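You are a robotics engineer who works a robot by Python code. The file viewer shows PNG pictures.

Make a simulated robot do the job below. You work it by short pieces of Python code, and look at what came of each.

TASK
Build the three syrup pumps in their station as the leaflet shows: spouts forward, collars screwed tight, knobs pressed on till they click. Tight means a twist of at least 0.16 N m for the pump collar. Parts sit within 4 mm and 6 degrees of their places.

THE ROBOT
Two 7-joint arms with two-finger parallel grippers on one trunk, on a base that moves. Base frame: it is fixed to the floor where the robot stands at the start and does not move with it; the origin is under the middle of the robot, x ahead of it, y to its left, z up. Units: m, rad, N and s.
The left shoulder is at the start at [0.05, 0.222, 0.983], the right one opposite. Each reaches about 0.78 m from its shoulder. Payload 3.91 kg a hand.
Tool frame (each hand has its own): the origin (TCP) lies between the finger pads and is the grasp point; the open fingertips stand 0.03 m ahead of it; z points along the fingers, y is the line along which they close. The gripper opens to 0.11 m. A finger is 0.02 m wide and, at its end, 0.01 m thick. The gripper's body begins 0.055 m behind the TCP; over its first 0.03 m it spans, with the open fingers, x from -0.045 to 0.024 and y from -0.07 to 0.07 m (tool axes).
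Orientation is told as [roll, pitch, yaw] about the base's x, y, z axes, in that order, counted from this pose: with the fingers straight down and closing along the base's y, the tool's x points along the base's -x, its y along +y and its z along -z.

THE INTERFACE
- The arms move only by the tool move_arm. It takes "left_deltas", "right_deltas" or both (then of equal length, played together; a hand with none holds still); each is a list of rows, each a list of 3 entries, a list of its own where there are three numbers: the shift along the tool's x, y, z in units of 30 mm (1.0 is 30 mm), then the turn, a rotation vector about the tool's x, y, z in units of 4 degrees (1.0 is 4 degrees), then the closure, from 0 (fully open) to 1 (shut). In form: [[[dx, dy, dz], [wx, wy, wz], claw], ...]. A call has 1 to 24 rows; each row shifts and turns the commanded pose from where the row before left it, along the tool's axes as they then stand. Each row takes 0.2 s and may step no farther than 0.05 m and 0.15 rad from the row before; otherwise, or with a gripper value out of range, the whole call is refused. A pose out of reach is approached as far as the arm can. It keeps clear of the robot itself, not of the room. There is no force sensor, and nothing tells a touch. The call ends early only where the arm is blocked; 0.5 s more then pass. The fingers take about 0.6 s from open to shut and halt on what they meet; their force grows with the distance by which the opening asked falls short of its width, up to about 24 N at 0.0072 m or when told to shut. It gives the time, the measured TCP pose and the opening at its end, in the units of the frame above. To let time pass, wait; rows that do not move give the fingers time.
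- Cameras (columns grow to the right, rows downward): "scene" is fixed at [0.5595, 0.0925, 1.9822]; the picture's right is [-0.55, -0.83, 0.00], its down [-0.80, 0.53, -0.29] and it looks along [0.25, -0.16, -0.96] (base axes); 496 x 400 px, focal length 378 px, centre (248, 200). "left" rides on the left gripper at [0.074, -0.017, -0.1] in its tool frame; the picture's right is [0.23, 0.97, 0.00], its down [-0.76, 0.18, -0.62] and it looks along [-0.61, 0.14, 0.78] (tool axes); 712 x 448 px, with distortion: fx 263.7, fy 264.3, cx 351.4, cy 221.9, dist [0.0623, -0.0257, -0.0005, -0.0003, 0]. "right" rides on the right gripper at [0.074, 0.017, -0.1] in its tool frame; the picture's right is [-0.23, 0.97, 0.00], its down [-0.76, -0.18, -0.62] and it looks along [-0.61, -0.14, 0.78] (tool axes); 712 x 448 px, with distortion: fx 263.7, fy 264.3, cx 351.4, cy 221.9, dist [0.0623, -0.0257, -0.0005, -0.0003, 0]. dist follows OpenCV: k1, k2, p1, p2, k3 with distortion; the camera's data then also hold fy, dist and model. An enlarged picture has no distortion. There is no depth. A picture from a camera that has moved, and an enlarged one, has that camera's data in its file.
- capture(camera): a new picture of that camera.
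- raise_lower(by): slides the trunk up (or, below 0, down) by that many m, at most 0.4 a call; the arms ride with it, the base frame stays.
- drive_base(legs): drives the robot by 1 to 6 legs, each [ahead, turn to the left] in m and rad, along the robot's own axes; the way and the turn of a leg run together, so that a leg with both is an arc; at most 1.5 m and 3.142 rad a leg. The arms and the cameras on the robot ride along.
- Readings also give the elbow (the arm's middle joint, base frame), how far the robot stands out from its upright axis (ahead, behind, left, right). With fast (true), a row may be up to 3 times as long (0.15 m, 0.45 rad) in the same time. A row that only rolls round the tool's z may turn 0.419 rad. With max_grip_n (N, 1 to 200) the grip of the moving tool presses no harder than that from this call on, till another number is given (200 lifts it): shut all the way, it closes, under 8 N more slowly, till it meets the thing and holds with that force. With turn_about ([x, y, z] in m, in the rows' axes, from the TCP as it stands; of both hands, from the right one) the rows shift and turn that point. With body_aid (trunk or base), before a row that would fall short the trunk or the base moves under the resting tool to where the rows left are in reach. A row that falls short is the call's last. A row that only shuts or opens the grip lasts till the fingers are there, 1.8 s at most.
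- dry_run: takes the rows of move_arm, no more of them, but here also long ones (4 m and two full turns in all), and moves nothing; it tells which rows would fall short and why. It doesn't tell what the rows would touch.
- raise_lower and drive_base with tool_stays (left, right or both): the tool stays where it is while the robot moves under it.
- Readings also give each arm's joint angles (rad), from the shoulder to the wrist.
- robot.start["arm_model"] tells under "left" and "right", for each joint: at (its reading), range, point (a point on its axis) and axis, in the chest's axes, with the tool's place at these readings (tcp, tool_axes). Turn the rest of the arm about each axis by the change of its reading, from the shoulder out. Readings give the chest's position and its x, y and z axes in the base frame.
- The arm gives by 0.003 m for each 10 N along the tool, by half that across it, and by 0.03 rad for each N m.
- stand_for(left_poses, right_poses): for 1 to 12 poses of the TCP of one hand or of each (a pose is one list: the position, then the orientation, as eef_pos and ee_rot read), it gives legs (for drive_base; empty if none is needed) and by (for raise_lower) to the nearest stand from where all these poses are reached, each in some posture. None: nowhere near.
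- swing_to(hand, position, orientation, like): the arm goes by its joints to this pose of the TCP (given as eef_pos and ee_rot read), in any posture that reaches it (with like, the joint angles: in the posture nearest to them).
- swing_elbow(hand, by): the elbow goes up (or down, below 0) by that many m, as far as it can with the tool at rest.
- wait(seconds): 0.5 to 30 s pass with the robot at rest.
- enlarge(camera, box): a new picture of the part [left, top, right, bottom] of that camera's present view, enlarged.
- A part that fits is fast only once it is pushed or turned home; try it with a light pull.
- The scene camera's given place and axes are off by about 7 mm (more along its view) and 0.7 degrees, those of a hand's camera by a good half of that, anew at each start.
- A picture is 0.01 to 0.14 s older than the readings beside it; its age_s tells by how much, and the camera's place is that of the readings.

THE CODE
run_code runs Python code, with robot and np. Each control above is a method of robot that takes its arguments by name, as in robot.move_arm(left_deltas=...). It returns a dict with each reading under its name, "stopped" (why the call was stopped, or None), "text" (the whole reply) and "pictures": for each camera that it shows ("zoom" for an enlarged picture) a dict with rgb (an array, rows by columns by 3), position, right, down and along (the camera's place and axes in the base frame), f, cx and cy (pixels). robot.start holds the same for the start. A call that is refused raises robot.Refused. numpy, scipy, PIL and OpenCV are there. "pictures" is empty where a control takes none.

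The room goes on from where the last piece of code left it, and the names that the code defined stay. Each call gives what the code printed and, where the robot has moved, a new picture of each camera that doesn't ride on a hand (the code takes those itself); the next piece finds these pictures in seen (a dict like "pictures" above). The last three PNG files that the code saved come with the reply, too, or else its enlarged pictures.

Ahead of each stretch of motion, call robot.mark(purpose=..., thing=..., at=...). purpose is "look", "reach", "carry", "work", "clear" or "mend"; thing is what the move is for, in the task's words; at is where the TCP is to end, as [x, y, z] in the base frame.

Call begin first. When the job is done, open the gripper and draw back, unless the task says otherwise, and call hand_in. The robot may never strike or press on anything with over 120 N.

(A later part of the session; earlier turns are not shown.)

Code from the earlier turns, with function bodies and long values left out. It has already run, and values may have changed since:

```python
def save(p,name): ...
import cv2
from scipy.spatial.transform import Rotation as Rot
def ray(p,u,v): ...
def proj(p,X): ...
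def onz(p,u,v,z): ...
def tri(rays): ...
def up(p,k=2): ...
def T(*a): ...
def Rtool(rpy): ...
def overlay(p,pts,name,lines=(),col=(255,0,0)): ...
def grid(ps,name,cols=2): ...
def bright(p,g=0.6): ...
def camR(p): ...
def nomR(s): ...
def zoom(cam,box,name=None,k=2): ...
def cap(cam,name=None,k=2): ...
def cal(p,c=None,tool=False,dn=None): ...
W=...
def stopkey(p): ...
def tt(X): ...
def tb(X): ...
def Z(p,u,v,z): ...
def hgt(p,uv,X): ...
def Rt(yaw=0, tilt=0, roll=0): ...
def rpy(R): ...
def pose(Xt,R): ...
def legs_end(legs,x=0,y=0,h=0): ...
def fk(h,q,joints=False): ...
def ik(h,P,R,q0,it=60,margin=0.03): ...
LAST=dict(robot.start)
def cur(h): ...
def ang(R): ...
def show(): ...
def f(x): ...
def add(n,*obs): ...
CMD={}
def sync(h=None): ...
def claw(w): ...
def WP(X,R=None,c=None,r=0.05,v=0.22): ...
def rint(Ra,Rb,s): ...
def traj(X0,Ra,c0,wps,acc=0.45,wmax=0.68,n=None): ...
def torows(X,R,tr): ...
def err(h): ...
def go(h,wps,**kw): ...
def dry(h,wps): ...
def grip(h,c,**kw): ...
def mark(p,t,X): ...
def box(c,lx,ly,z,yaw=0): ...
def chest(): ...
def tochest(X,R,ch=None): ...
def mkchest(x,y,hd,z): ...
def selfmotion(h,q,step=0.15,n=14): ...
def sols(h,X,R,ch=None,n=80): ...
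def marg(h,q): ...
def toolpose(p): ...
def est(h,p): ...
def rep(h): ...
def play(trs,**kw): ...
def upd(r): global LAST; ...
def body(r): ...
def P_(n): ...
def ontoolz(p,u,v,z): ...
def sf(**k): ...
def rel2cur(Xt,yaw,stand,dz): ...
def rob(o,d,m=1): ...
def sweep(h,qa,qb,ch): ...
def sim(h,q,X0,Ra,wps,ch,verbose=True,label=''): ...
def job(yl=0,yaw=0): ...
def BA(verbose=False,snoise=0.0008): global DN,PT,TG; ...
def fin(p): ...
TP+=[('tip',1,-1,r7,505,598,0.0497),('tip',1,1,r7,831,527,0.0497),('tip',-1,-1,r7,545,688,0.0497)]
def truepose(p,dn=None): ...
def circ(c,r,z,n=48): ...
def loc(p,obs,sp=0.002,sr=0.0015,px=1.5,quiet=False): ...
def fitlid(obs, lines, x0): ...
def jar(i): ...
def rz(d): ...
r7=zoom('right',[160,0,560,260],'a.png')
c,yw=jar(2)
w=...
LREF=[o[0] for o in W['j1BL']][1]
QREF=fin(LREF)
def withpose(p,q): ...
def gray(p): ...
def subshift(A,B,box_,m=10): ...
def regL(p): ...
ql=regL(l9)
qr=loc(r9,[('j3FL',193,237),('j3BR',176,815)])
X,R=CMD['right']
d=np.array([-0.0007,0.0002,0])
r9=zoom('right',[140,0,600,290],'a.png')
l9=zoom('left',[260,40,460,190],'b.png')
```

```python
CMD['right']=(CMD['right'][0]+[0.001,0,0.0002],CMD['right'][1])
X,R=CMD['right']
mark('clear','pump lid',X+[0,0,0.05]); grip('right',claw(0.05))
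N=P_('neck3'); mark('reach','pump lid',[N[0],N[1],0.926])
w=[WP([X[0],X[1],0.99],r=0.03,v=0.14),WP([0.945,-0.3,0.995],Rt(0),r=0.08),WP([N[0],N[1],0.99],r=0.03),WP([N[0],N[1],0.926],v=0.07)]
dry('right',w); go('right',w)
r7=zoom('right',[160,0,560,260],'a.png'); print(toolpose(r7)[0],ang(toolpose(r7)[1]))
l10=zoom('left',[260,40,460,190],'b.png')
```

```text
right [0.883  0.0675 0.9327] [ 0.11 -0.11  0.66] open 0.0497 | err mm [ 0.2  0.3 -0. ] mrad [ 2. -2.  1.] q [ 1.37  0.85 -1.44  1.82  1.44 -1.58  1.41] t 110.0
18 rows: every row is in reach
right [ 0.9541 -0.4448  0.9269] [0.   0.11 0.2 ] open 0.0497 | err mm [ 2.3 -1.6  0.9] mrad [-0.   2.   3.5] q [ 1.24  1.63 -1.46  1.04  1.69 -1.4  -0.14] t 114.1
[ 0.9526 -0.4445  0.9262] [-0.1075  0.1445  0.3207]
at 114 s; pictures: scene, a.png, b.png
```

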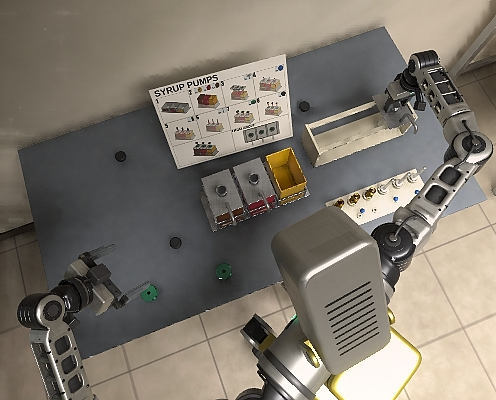

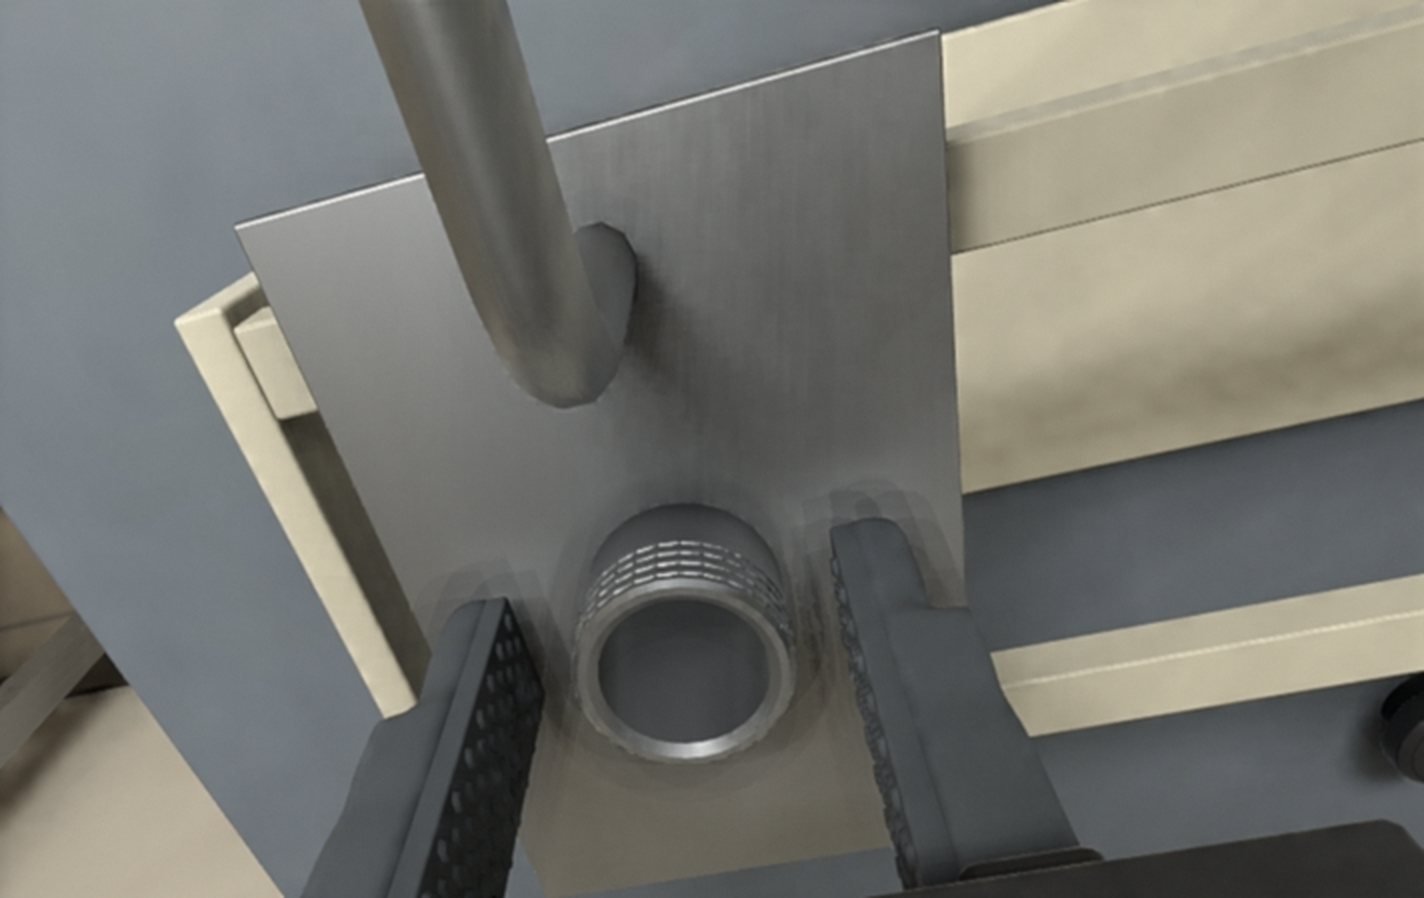

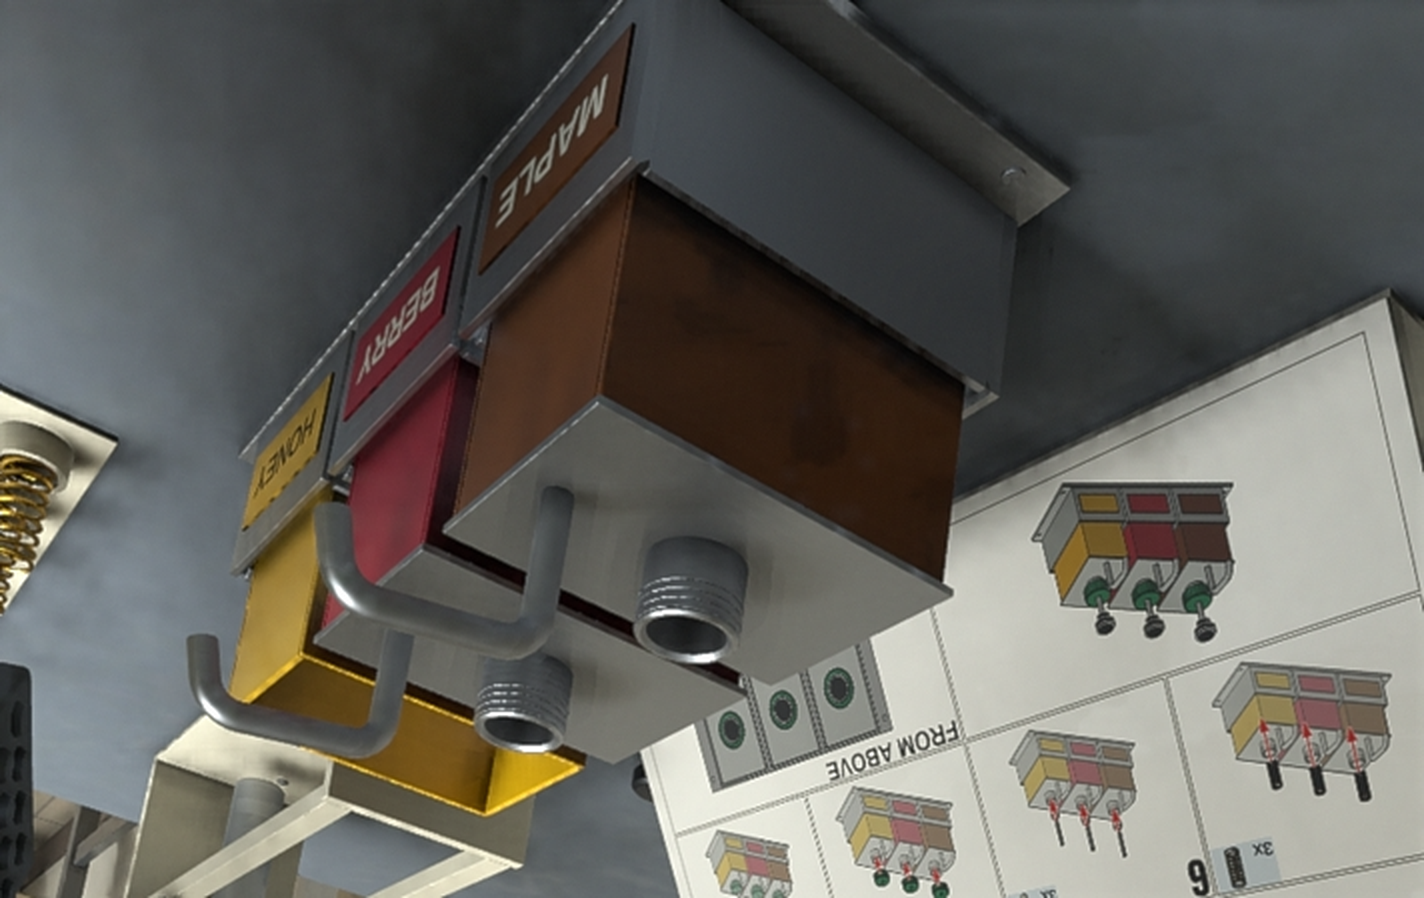

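```python
n=ontoolz(r7,683,670,0.0111); print('neck in tool',n,ontoolz(r7,940,31,0.0351),ontoolz(r7,235,227,0.0351))
X,R=CMD['right']; d=np.array([-0.001,n[1],0])
play({'right':[dict(X=X+d*0.7,R=R,c=claw(0.042)),dict(X=X+d,R=R,c=claw(0.035)),dict(X=X+d,R=R,c=1.0)]})
assert 0.030<LAST['right_opening']<0.033
c,yw=jar(3); mark('carry','pump lid',[c[0],c[1],0.933])
X,R=CMD['right']
w=[WP([X[0],X[1],1.056],r=0.018,v=0.13),WP([c[0]+0.001,c[1]+0.0008,1.056],rz(0.3)@R,r=0.025),WP([c[0]+0.001,c[1]+0.0008,0.9467],v=0.1)]
dry('right',w); go('right',w)
r9=zoom('right',[140,0,600,290],'a.png'); l9=zoom('left',[260,40,460,190],'b.png'); print(toolpose(r9)[0],ang(toolpose(r9)[1]))
```

```text
neck in tool [0.0018 0.0014 0.0111] [0.065  0.0463 0.0351] [ 0.0655 -0.043   0.0351]
right [ 0.9523 -0.4427  0.9282] [0.   0.11 0.2 ] open 0.0316 | err mm [ 1.5 -0.9  2.2] mrad [-0.   2.   3.5] q [ 1.24  1.64 -1.46  1.06  1.69 -1.4  -0.13] t 114.9
20 rows: every row is in reach
right [ 0.8847 -0.0407  0.9476] [0.   0.11 0.2 ] open 0.0317 | err mm [ 0.9 -2.5  0.9] mrad [-0.   2.  -1.8] q [ 1.28  1.19 -1.33  1.98  1.46 -1.58  1.23] t 119.3
[ 0.8848 -0.0401  0.9455] [-0.1284  0.1161  0.3357]
at 119 s; pictures: scene, a.png, b.png
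```

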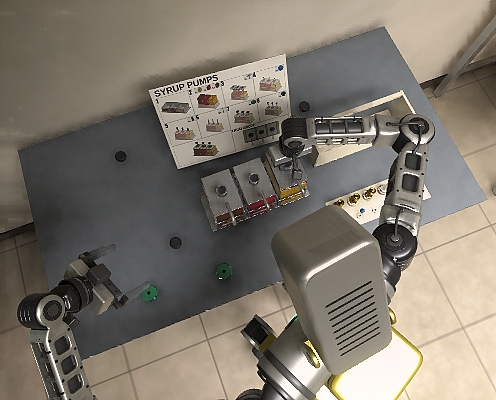

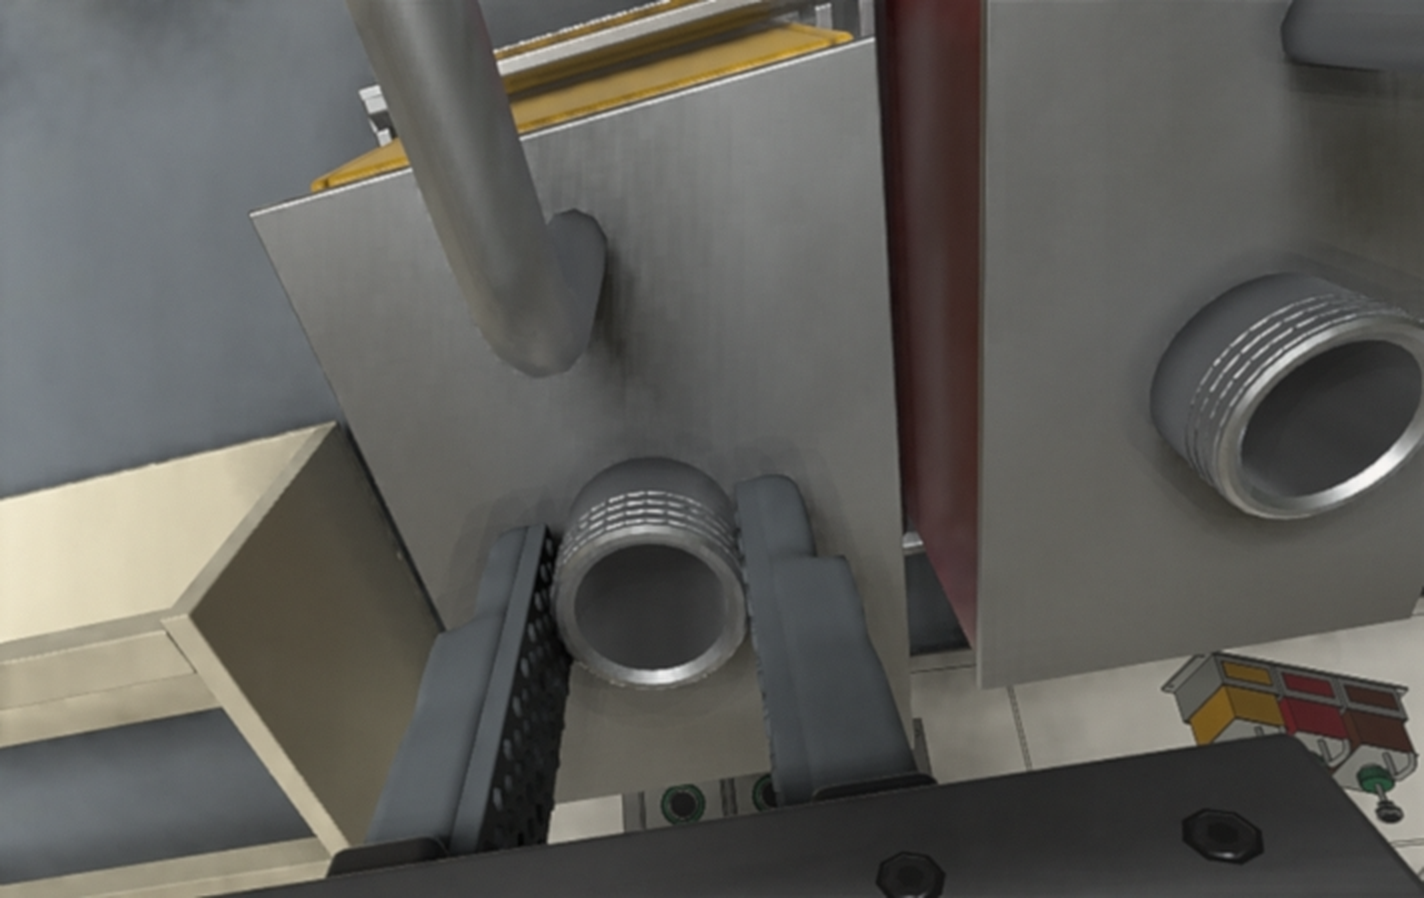

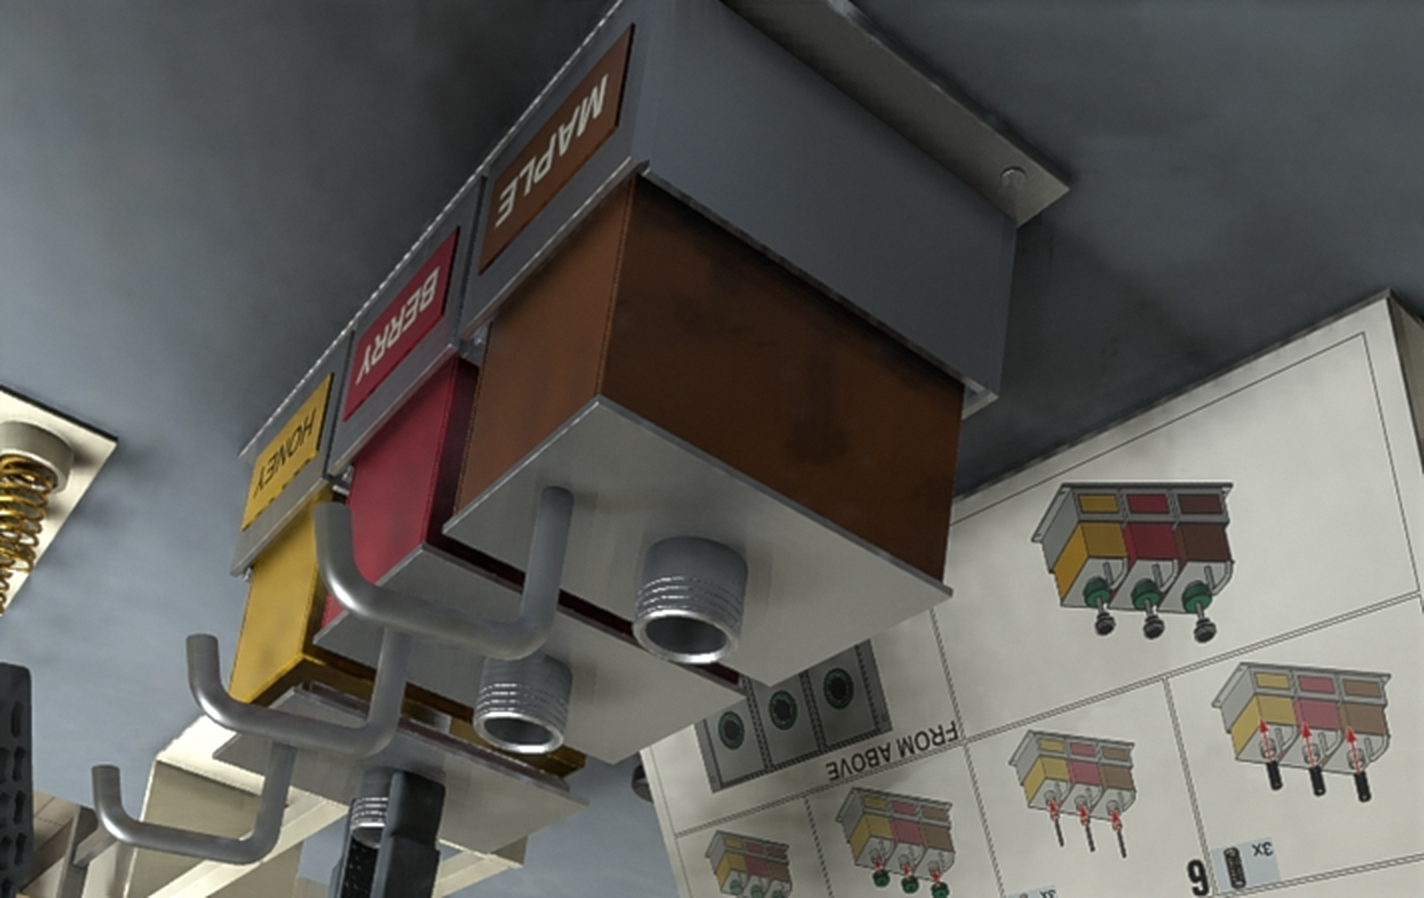

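```python
ql=regL(l9); qr=loc(r9,[('j3FL',851,34),('j3FR',311,182),('rackFLt',187,614)])
x=fitlid([(ql,(-1,-1),214,756),(ql,(1,1),588,803),(ql,(-1,1),297,690),(qr,(-1,1),874,40),(qr,(-1,-1),249,214)],[(qr,(-1,1),(1,1),911,700),(qr,(-1,-1),(1,-1),443,628)],[0.881,-0.04,0.911]); c,yw=jar(3); print(c,yw)
d=c-x[:3]; d[2]=0; print(d); assert np.abs(d).max()<0.004
X,R=CMD['right']; d*=0.85
go('right',[WP(X+d+[0,0,-0.003],R,r=0.001,v=0.015),WP(X+d+[0,0,-0.0142],v=0.02)])
r9=zoom('right',[140,0,600,290],'a.png'); l9=zoom('left',[260,40,460,190],'b.png'); print(toolpose(r9)[0],ang(toolpose(r9)[1]))
```

```text
left shift px [-0.15 -1.07  0.98]
loc right TCP [ 0.8854 -0.0405  0.9469] [-0.09  0.15  0.34] shift mm [ 0.7 -0.5  1.5] mrad [0.7 0.5 0. ] res px [ 1.3 -0.1 -2.1  1.7  1.  -2.2]
lid [ 0.8858 -0.0406  0.9113] deg [-0.6  -0.09  0.12] res [-0.4  1.6  2.4  2.4 -1.5  0.1 -0.4 -0.6  0.6  0.  -2.3  2.3]
[ 0.8828 -0.039   0.8957] -0.20805083576069525
[-0.0031  0.0017  0.    ]
right [ 0.8826 -0.038   0.9332] [0.   0.11 0.2 ] open 0.0317 | err mm [ 1.4 -1.2  0.7] mrad [-0.   2.  -1.8] q [ 1.25  1.19 -1.34  1.98  1.44 -1.56  1.24] t 120.5
[ 0.8834 -0.0388  0.9327] [-0.1314  0.1738  0.2026]
at 121 s; pictures: scene, a.png, b.png
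```

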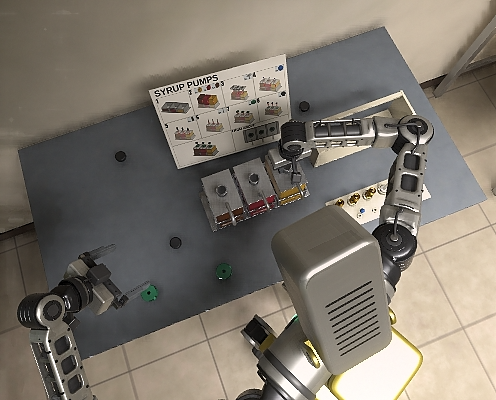

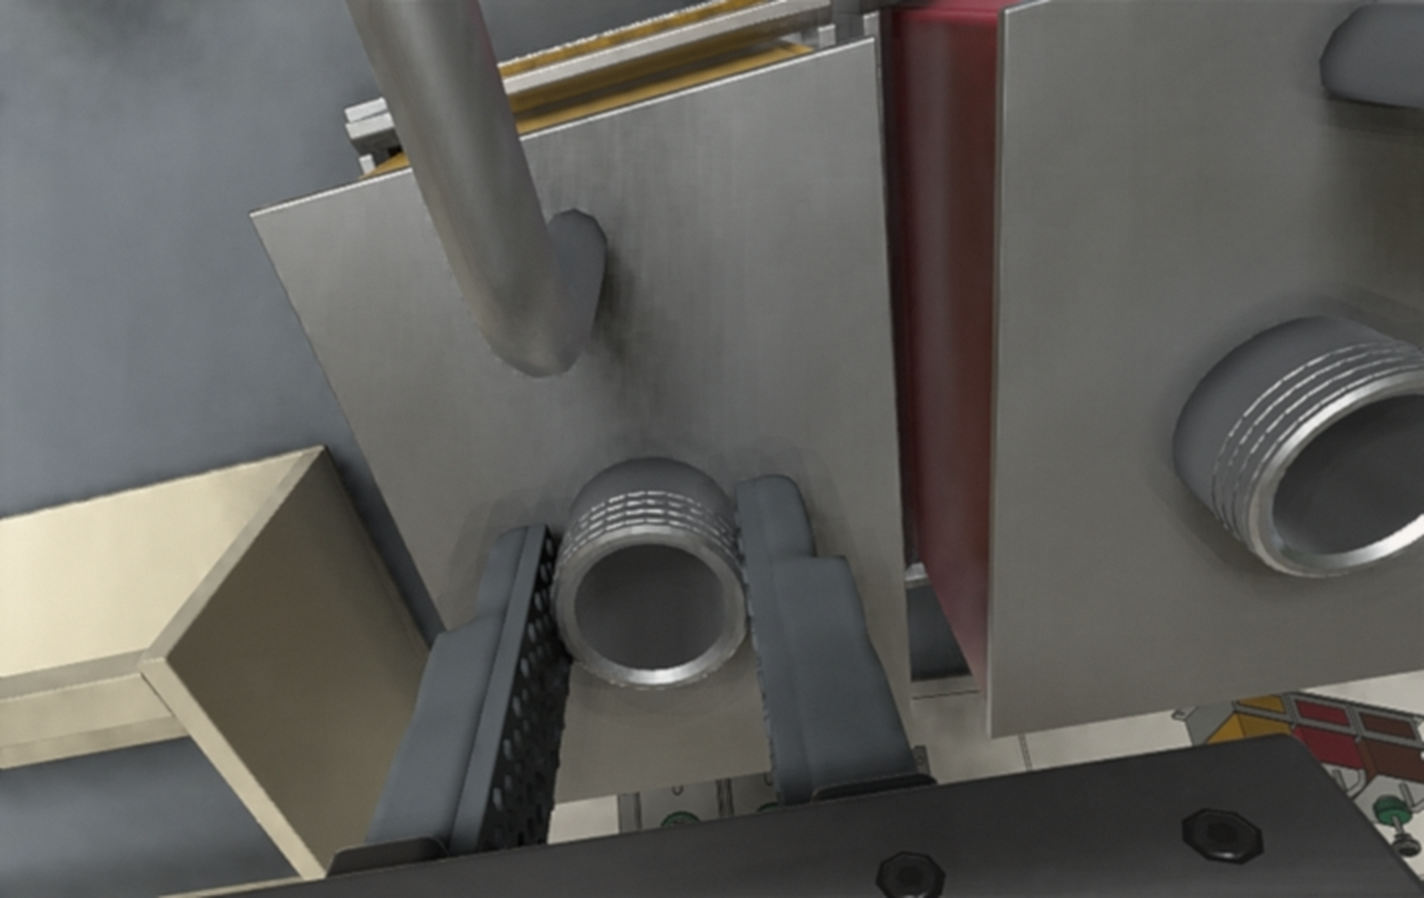

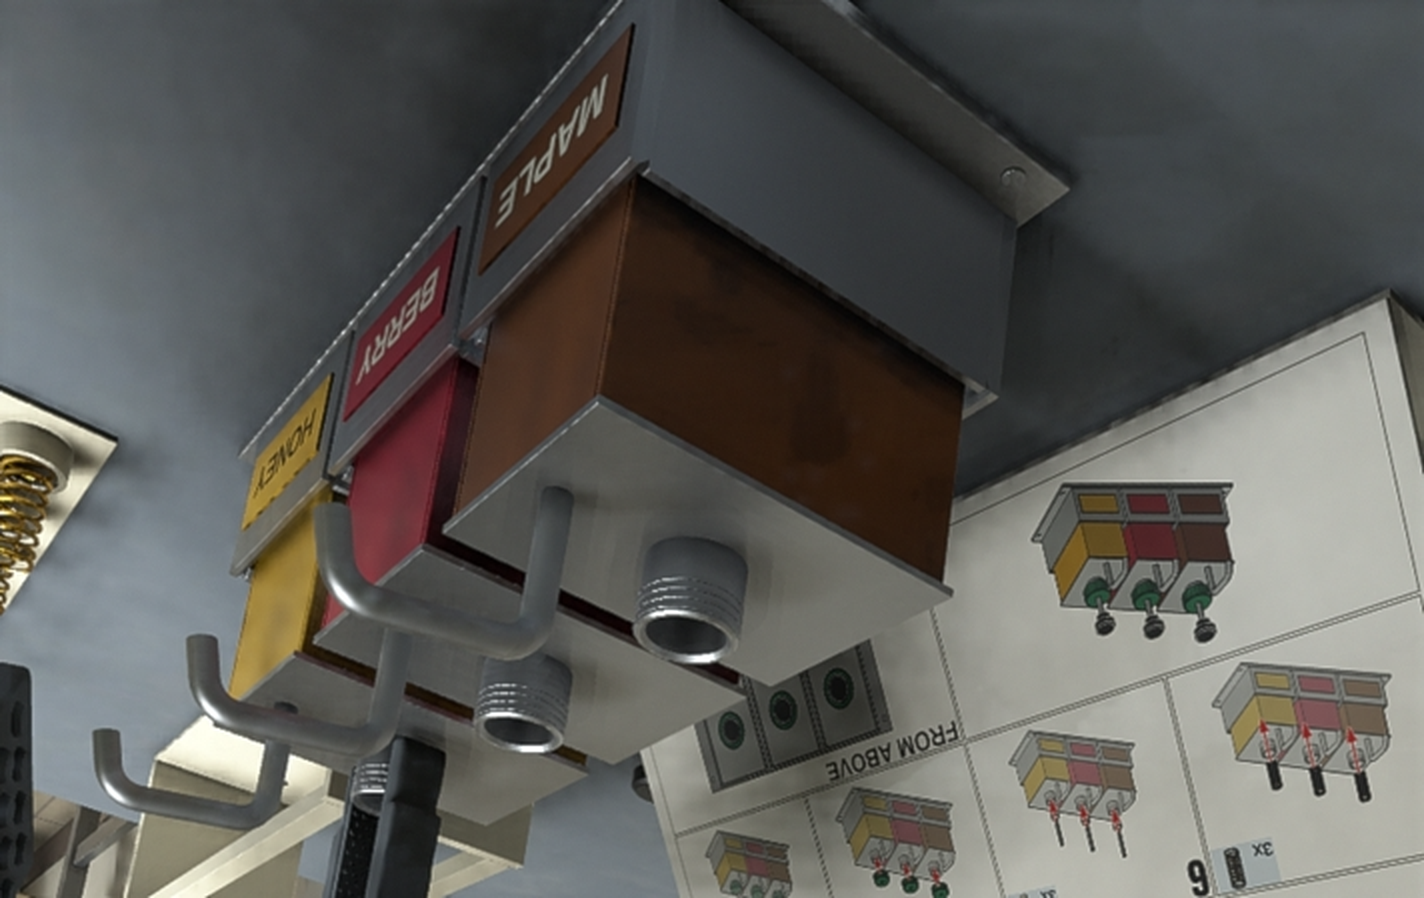

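```python
CMD['right']=(CMD['right'][0]+[0.0012,-0.001,0.0003],CMD['right'][1])
X,R=CMD['right']
B=P_('ball1'); print(B,P_('ring2'),P_('spr2'),P_('trayFL'))
Rb=Rt(-22); wd=rz(-22)@np.array([1,0,0]); G=B+0.004*wd
w=[WP([X[0],X[1],0.985],r=0.025,v=0.14),WP([0.84,-0.17,0.98],r=0.06),WP([0.735,-0.245,0.90],Rb,c=claw(0.026),r=0.04),WP([G[0],G[1],0.865],r=0.015,v=0.1),WP([G[0],G[1],0.83],v=0.07)]
dry('right',w)
mark('clear','pump lid',X+[0,0,0.05]); grip('right',claw(0.05))
mark('reach','ball',[G[0],G[1],0.795]); go('right',w)
r7=zoom('right',[200,50,520,250],'a.png'); print(toolpose(r7)[0],ang(toolpose(r7)[1]))
l11=zoom('left',[260,40,460,190],'b.png')
```

```text
[ 0.6964 -0.2443  0.7724] [ 0.684  -0.229   0.7721] [ 0.7373 -0.2287  0.8221] [ 0.6578 -0.1436  0.763 ]
14 rows: every row is in reach
right [ 0.8823 -0.0378  0.9335] [-0.    0.11  0.08] open 0.0497 | err mm [-0.1 -0.   0.7] mrad [-0.   2.  -3.8] q [ 1.25  1.19 -1.34  1.98  1.44 -1.56  1.24] t 121.1
right [ 0.6987 -0.2483  0.8326] [  0.23  -0.06 -21.86] open 0.0262 | err mm [-1.5 -2.6  2.6] mrad [ 3.3 -2.4  2.4] q [ 1.12  2.07 -1.97  2.41  1.05 -0.89  1.33] t 124.4
[ 0.6982 -0.246   0.832 ] [  0.3256  -0.044  -21.8649]
at 124 s; pictures: scene, a.png, b.png
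```

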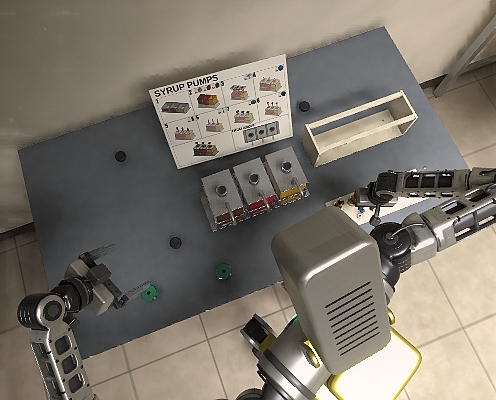

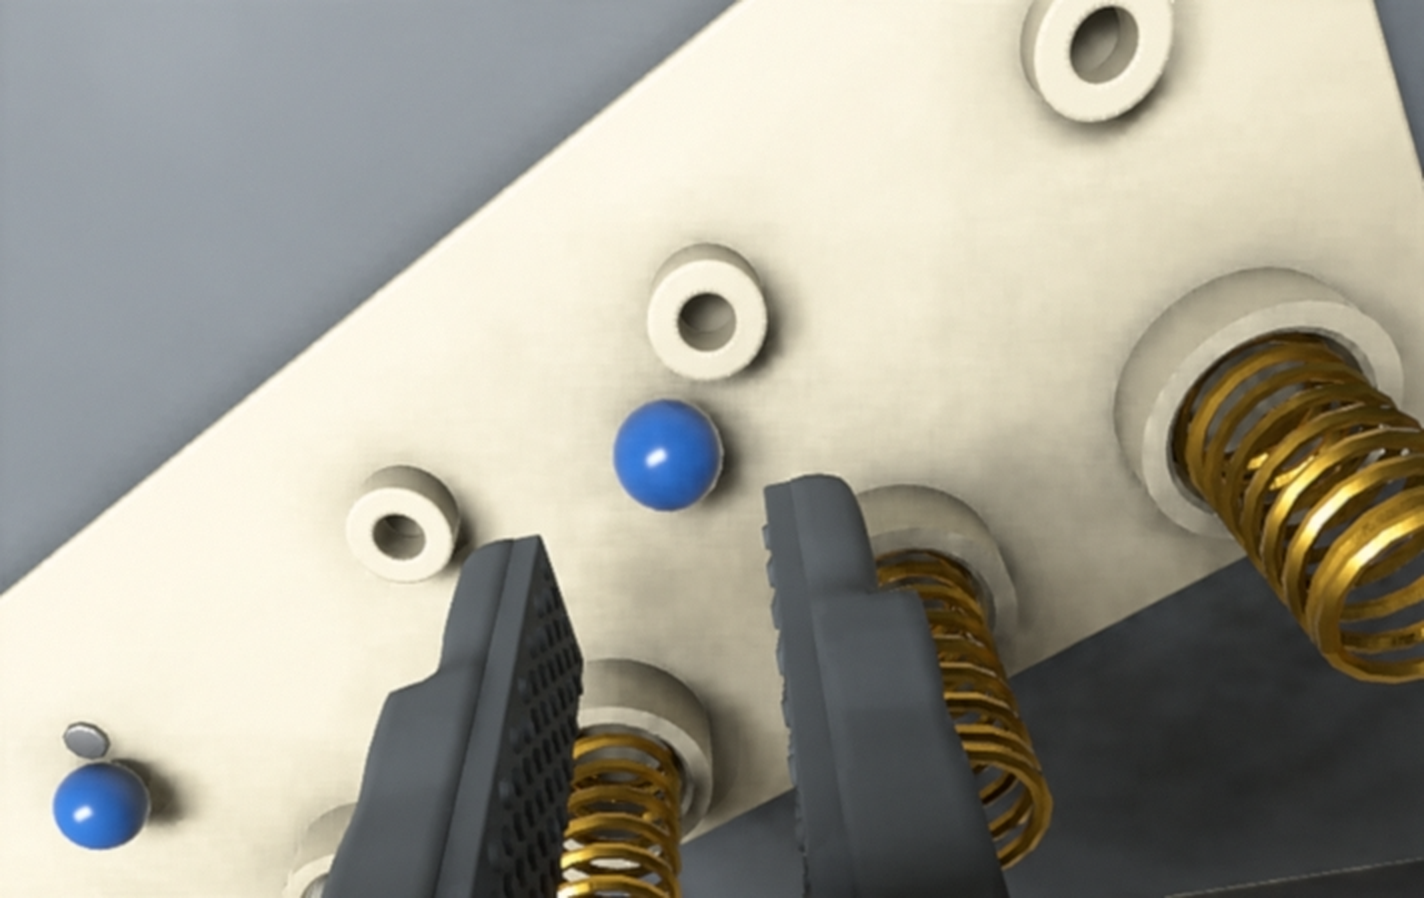

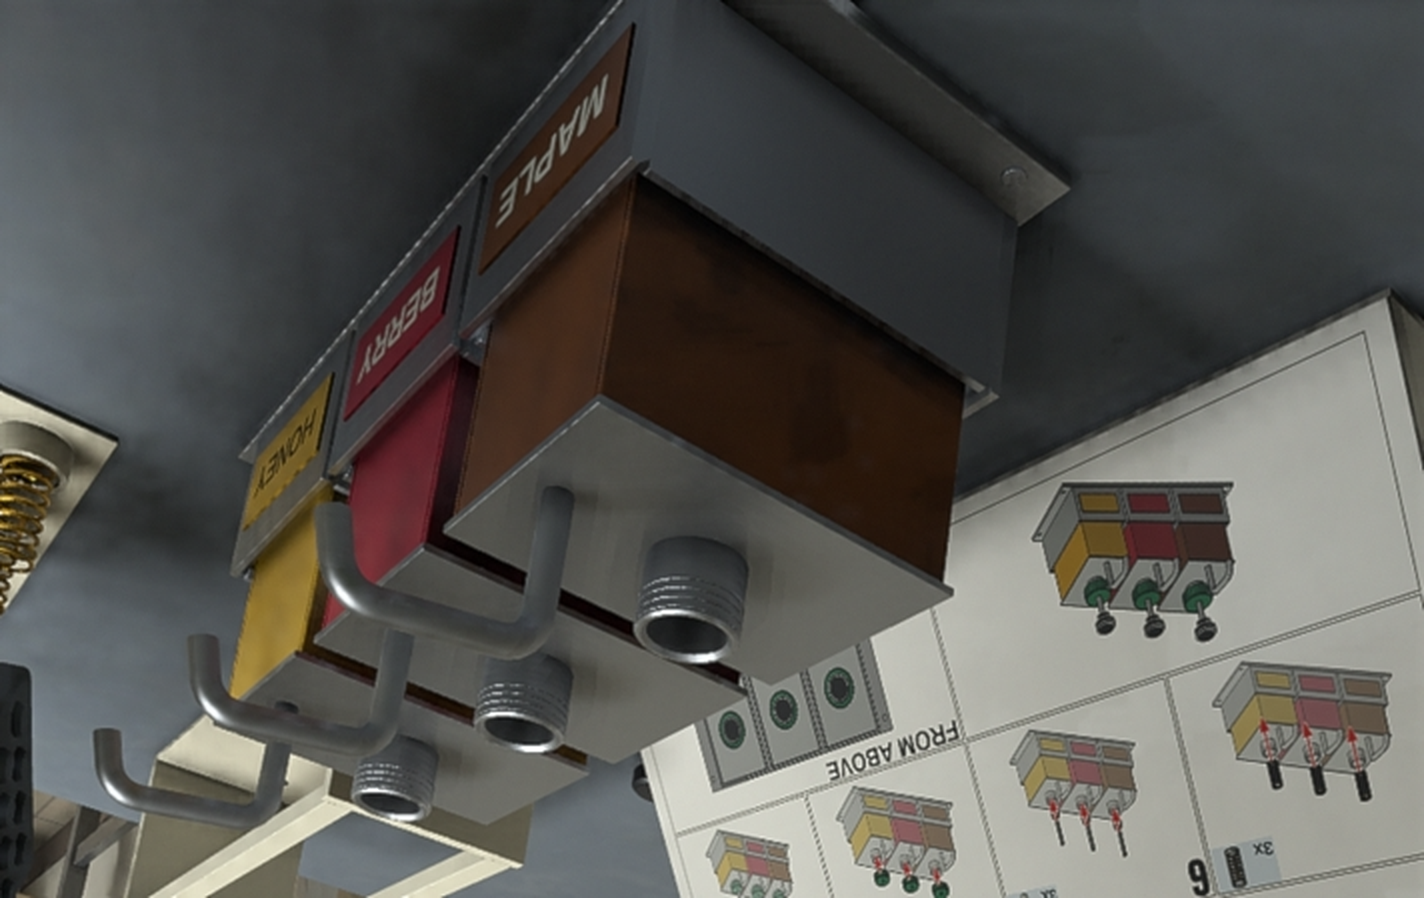

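```python
add('ring1',(r7,1104,44)); add('ring2',(r7,706.5,321.5)); add('ring3',(r7,398.5,536)); add('ball1',(r7,666.5,454.5)); add('ball2',(r7,100,806))
TP+=[('tip',1,-1,r7,540,536,0.0262),('tip',1,1,r7,764,489,0.0262),('tip',-1,-1,r7,583,663,0.0262)]
BA(); X,R=truepose(r7); print('true',X,ang(R),'cmd',CMD['right'][0])
for n in('ball1','ball2','ball3','ring2','trayFL','spr1','spr2','spr3','rod1','rod2','rod3'): print(n,P_(n),R.T@tb(P_(n)-X))
q=fin(r7); B=P_('ball1'); print('ball dia',105/q['f']*np.dot(tb(B)-q['position'],q['along']))
def foot(X,R,w,z,t=0.01,hw=0.01): return [[np.array([*(tb(X)+R@np.array([a*hw,s*(w/2+b*t),0]))[:2],z]) for a,b in((-1,0),(1,0),(1,1),(-1,1),(-1,0))] for s in(-1,1)]
overlay(q,[],'a.png',foot(G,Rb,0.024,0.7725)+[circ(P_('ring2'),0.0085,0.772),circ([0.7375,-0.229],0.017,0.778),circ([0.7375,-0.1735],0.017,0.778),circ([0.7375,-0.1735],0.017,0.763)])
```

```text
rms 0.7144126633302186 [('neck1', 'scene'), ('b3BR', 'right'), ('j2FL', 'left'), ('spout1', 'right')]
scene [  0.93   7.19  -1.86  -6.17 -16.48  -4.48] sd [1.6 2.3 1.3 1.9 1.3 0.8]
left [ 0.56 -3.18 -1.05 -0.27  0.77  6.47] sd [0.1 0.3 0.5 0.8 0.7 0.7]
right [  1.67   0.17  -2.19 -11.58  -4.26  -2.63] sd [0.1 0.3 0.5 1.  0.8 0.7]
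tool [ 0.0097  0.0558  0.0297  0.0229  0.0253 -0.0638  0.0462]
true [ 0.6988 -0.2458  0.8318] [  0.3289  -0.0473 -21.8605] cmd [ 0.7002 -0.2458  0.83  ]
ball1 [ 0.6962 -0.2442  0.7724] [0.003  0.0002 0.0594]
ball2 [ 0.6926 -0.3655  0.7725] [-0.0387 -0.1137  0.0587]
ball3 [ 0.6886 -0.4421  0.7724] [-0.0636 -0.1863  0.0584]
ring2 [ 0.6838 -0.229   0.7722] [0.0202 0.0097 0.0596]
trayFL [ 0.6576 -0.1436  0.7631] [0.0764 0.0792 0.0691]
spr1 [ 0.7378 -0.1735  0.8208] [-0.0093  0.0816  0.0114]
spr2 [ 0.7372 -0.2287  0.8221] [-0.0293  0.0301  0.0099]
spr3 [ 0.7375 -0.2844  0.8224] [-0.0503 -0.0214  0.0093]
rod1 [ 0.7378 -0.3407  0.8679] [-0.0716 -0.0733 -0.0364]
rod2 [ 0.7376 -0.3966  0.8679] [-0.0922 -0.1252 -0.0367]
rod3 [ 0.7377 -0.4525  0.8679] [-0.1132 -0.1771 -0.037 ]
ball dia 0.015045095918876619
at 124 s; pictures: a.png
```

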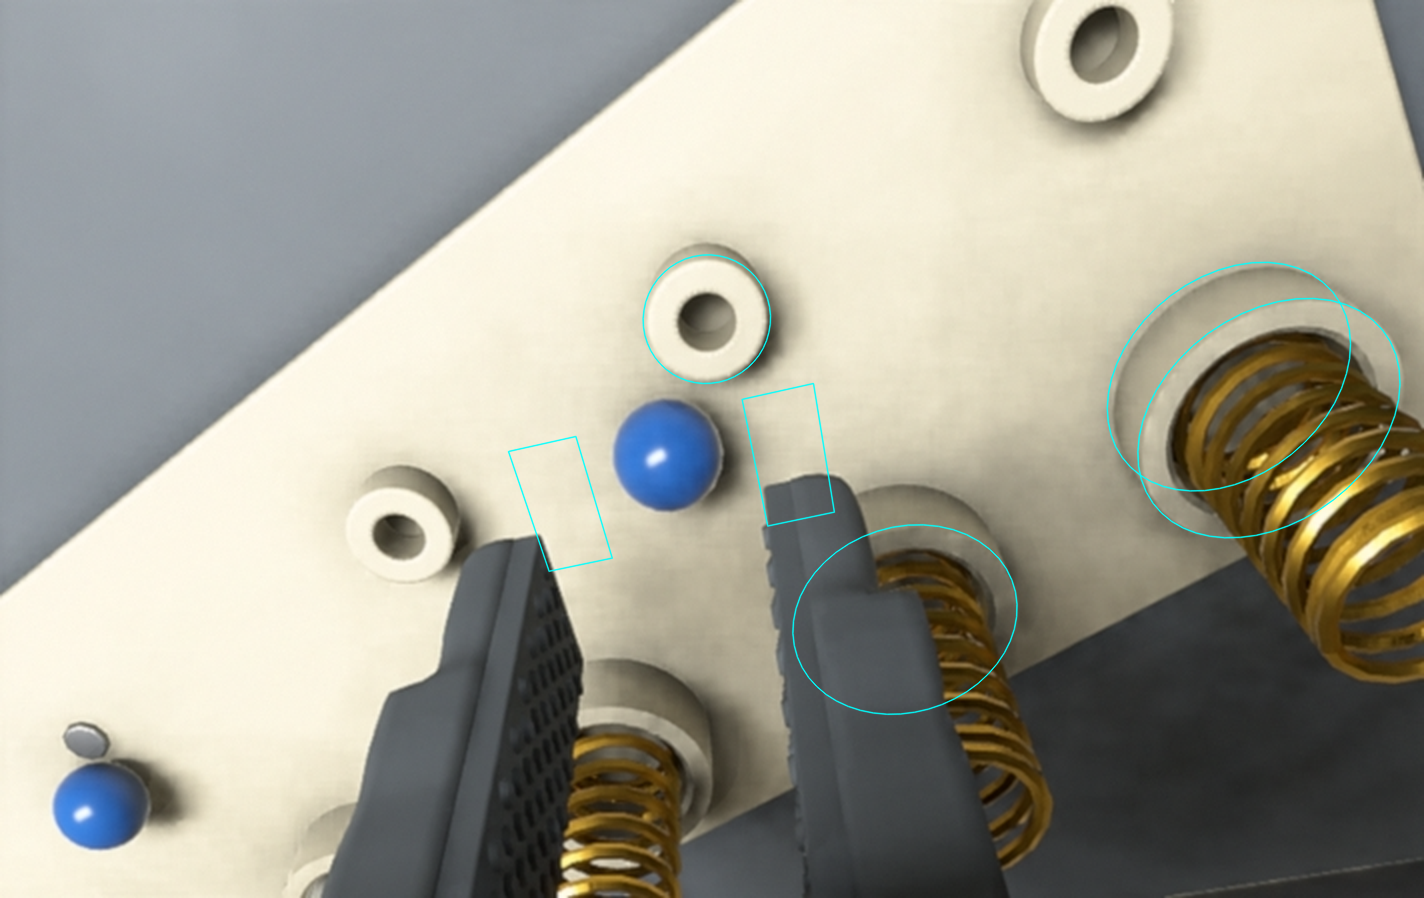

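```python
X,R=CMD['right']
go('right',[WP(X+[0,0,-0.035],c=claw(0.023),v=0.05)])
r8=zoom('right',[200,50,520,250],'a.png'); print(toolpose(r8)[0],ang(toolpose(r8)[1]))
def blob(p,lo,hi,amin=200,near=None):
    hsv=cv2.cvtColor(np.asarray(p['rgb']).astype('uint8'),cv2.COLOR_RGB2HSV); m=cv2.inRange(hsv,np.array(lo),np.array(hi))
    cs=[c for c in cv2.findContours(m,cv2.RETR_EXTERNAL,cv2.CHAIN_APPROX_NONE)[0] if cv2.contourArea(c)>amin]
    E=[cv2.fitEllipse(cv2.convexHull(c)) for c in cs]
    return E if near is None else min(E,key=lambda e:np.hypot(e[0][0]-near[0],e[0][1]-near[1]))
def ball(p,z=0.0244):
    e=blob(p,(100,120,40),(120,255,255),near=proj(cal(p,tool=True),np.array([0,0,z]))[0]); return ontoolz(p,e[0][0]+0.5,e[0][1]+0.5,z),np.round(e[1],1)
print(ball(r8))
```

```text
right [ 0.6988 -0.2447  0.7951] [  0.23  -0.06 -21.86] open 0.0234 | err mm [-1.3  1.   0.1] mrad [ 3.3 -2.4  2.4] q [ 1.12  1.95 -2.1   2.33  0.92 -0.8   1.45] t 125.6
[ 0.6977 -0.2453  0.7944] [  0.1979  -0.1211 -21.905 ]
(array([ 0.0016, -0.0006,  0.0244]), array([117.8, 121.5]))
at 126 s; pictures: scene, a.png
```

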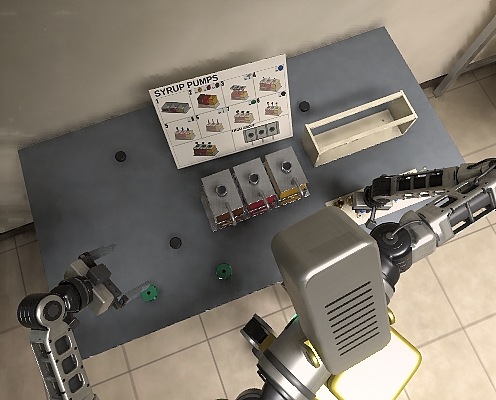

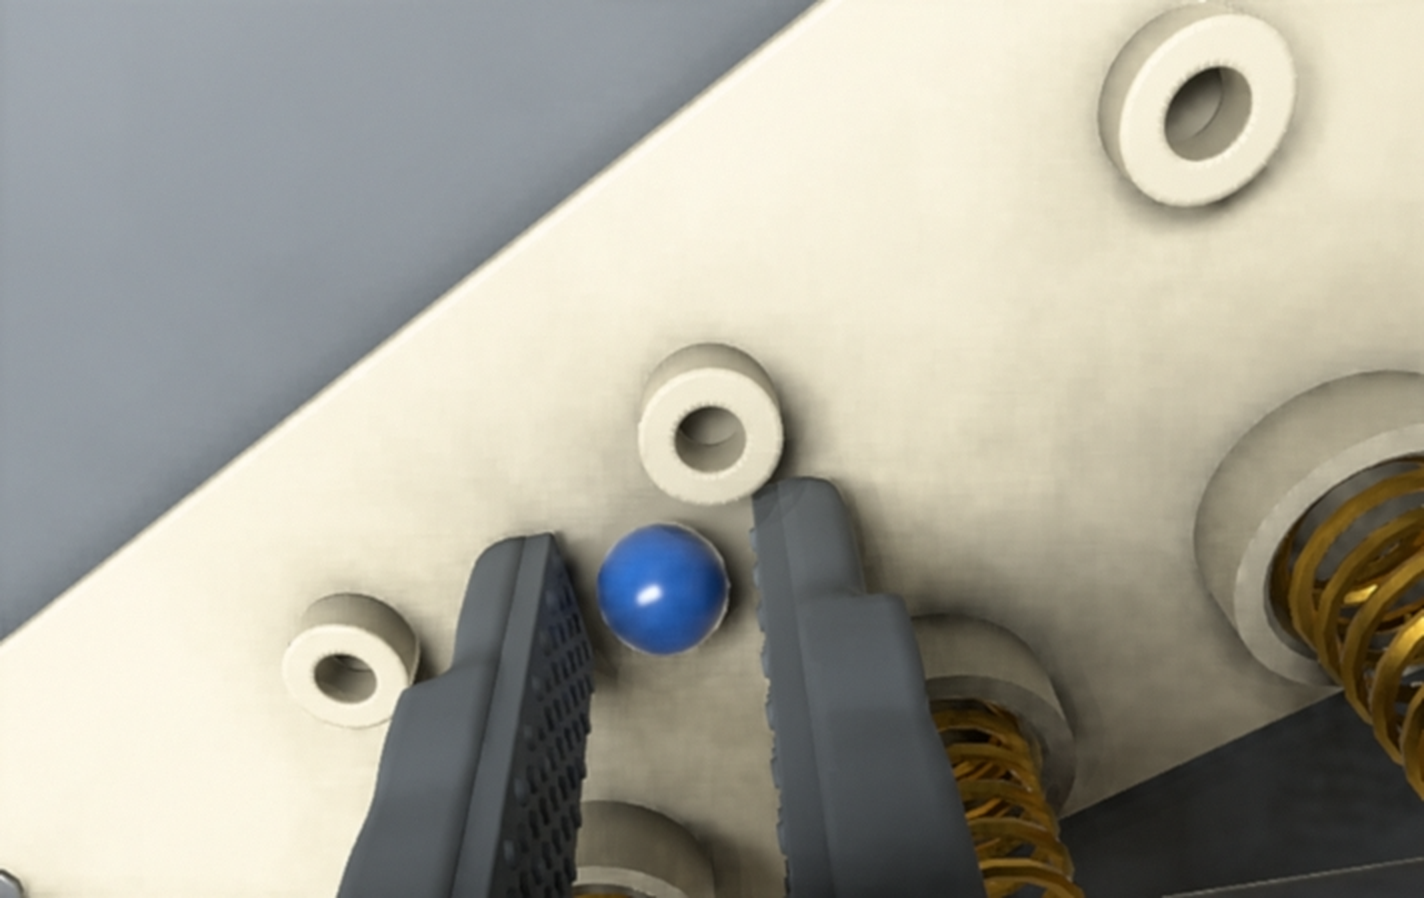

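```python
ql=regL(l11); NK=[tt(onz(ql,*a,0.9228)) for a in((686,637),(519,728),(392,798))]; print(NK)
grip('right',1.0,max_grip_n=14)
assert 0.012<LAST['right_opening']<0.018
X,R=CMD['right']; N=NK[0]; mark('carry','ball',[N[0]+0.002,N[1],0.956])
w=[WP(X+[0,0,0.07],r=0.02,v=0.1),WP([0.78,-0.19,0.97],r=0.06),WP([0.87,-0.04,1.005],Rt(0),r=0.08),WP([N[0]+0.002,N[1],1.0],r=0.03),WP([N[0]+0.002,N[1],0.9565],v=0.06)]
dry('right',w); go('right',w)
r9=zoom('right',[200,50,520,250],'a.png'); l9=zoom('left',[260,40,460,190],'b.png'); print(toolpose(r9)[0],ang(toolpose(r9)[1]),ball(r9))
```

```text
left shift px [ 0.25 -0.76  0.98]
[array([0.8829, 0.1697, 0.9228]), array([0.8812, 0.0697, 0.9228]), array([ 0.8798, -0.0325,  0.9228])]
right [ 0.6987 -0.2447  0.7952] [  0.23  -0.06 -21.86] open 0.015 | err mm [-1.4  1.   0.2] mrad [ 3.3 -2.4  2.4] q [ 1.12  1.95 -2.09  2.33  0.92 -0.8   1.45] t 126.5
19 rows: every row is in reach
right [0.8862 0.171  0.9577] [-0.06  0.11  0.03] open 0.0149 | err mm [1.3 1.3 1.2] mrad [-1.   2.   0.5] q [ 1.37  0.49 -1.33  1.52  1.39 -1.7   1.46] t 130.8
[0.8868 0.171  0.9589] [0.0537 0.0155 0.082 ] (array([ 0.0023, -0.0002,  0.0244]), array([117.8, 125.7]))
at 131 s; pictures: scene, a.png, b.png
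```

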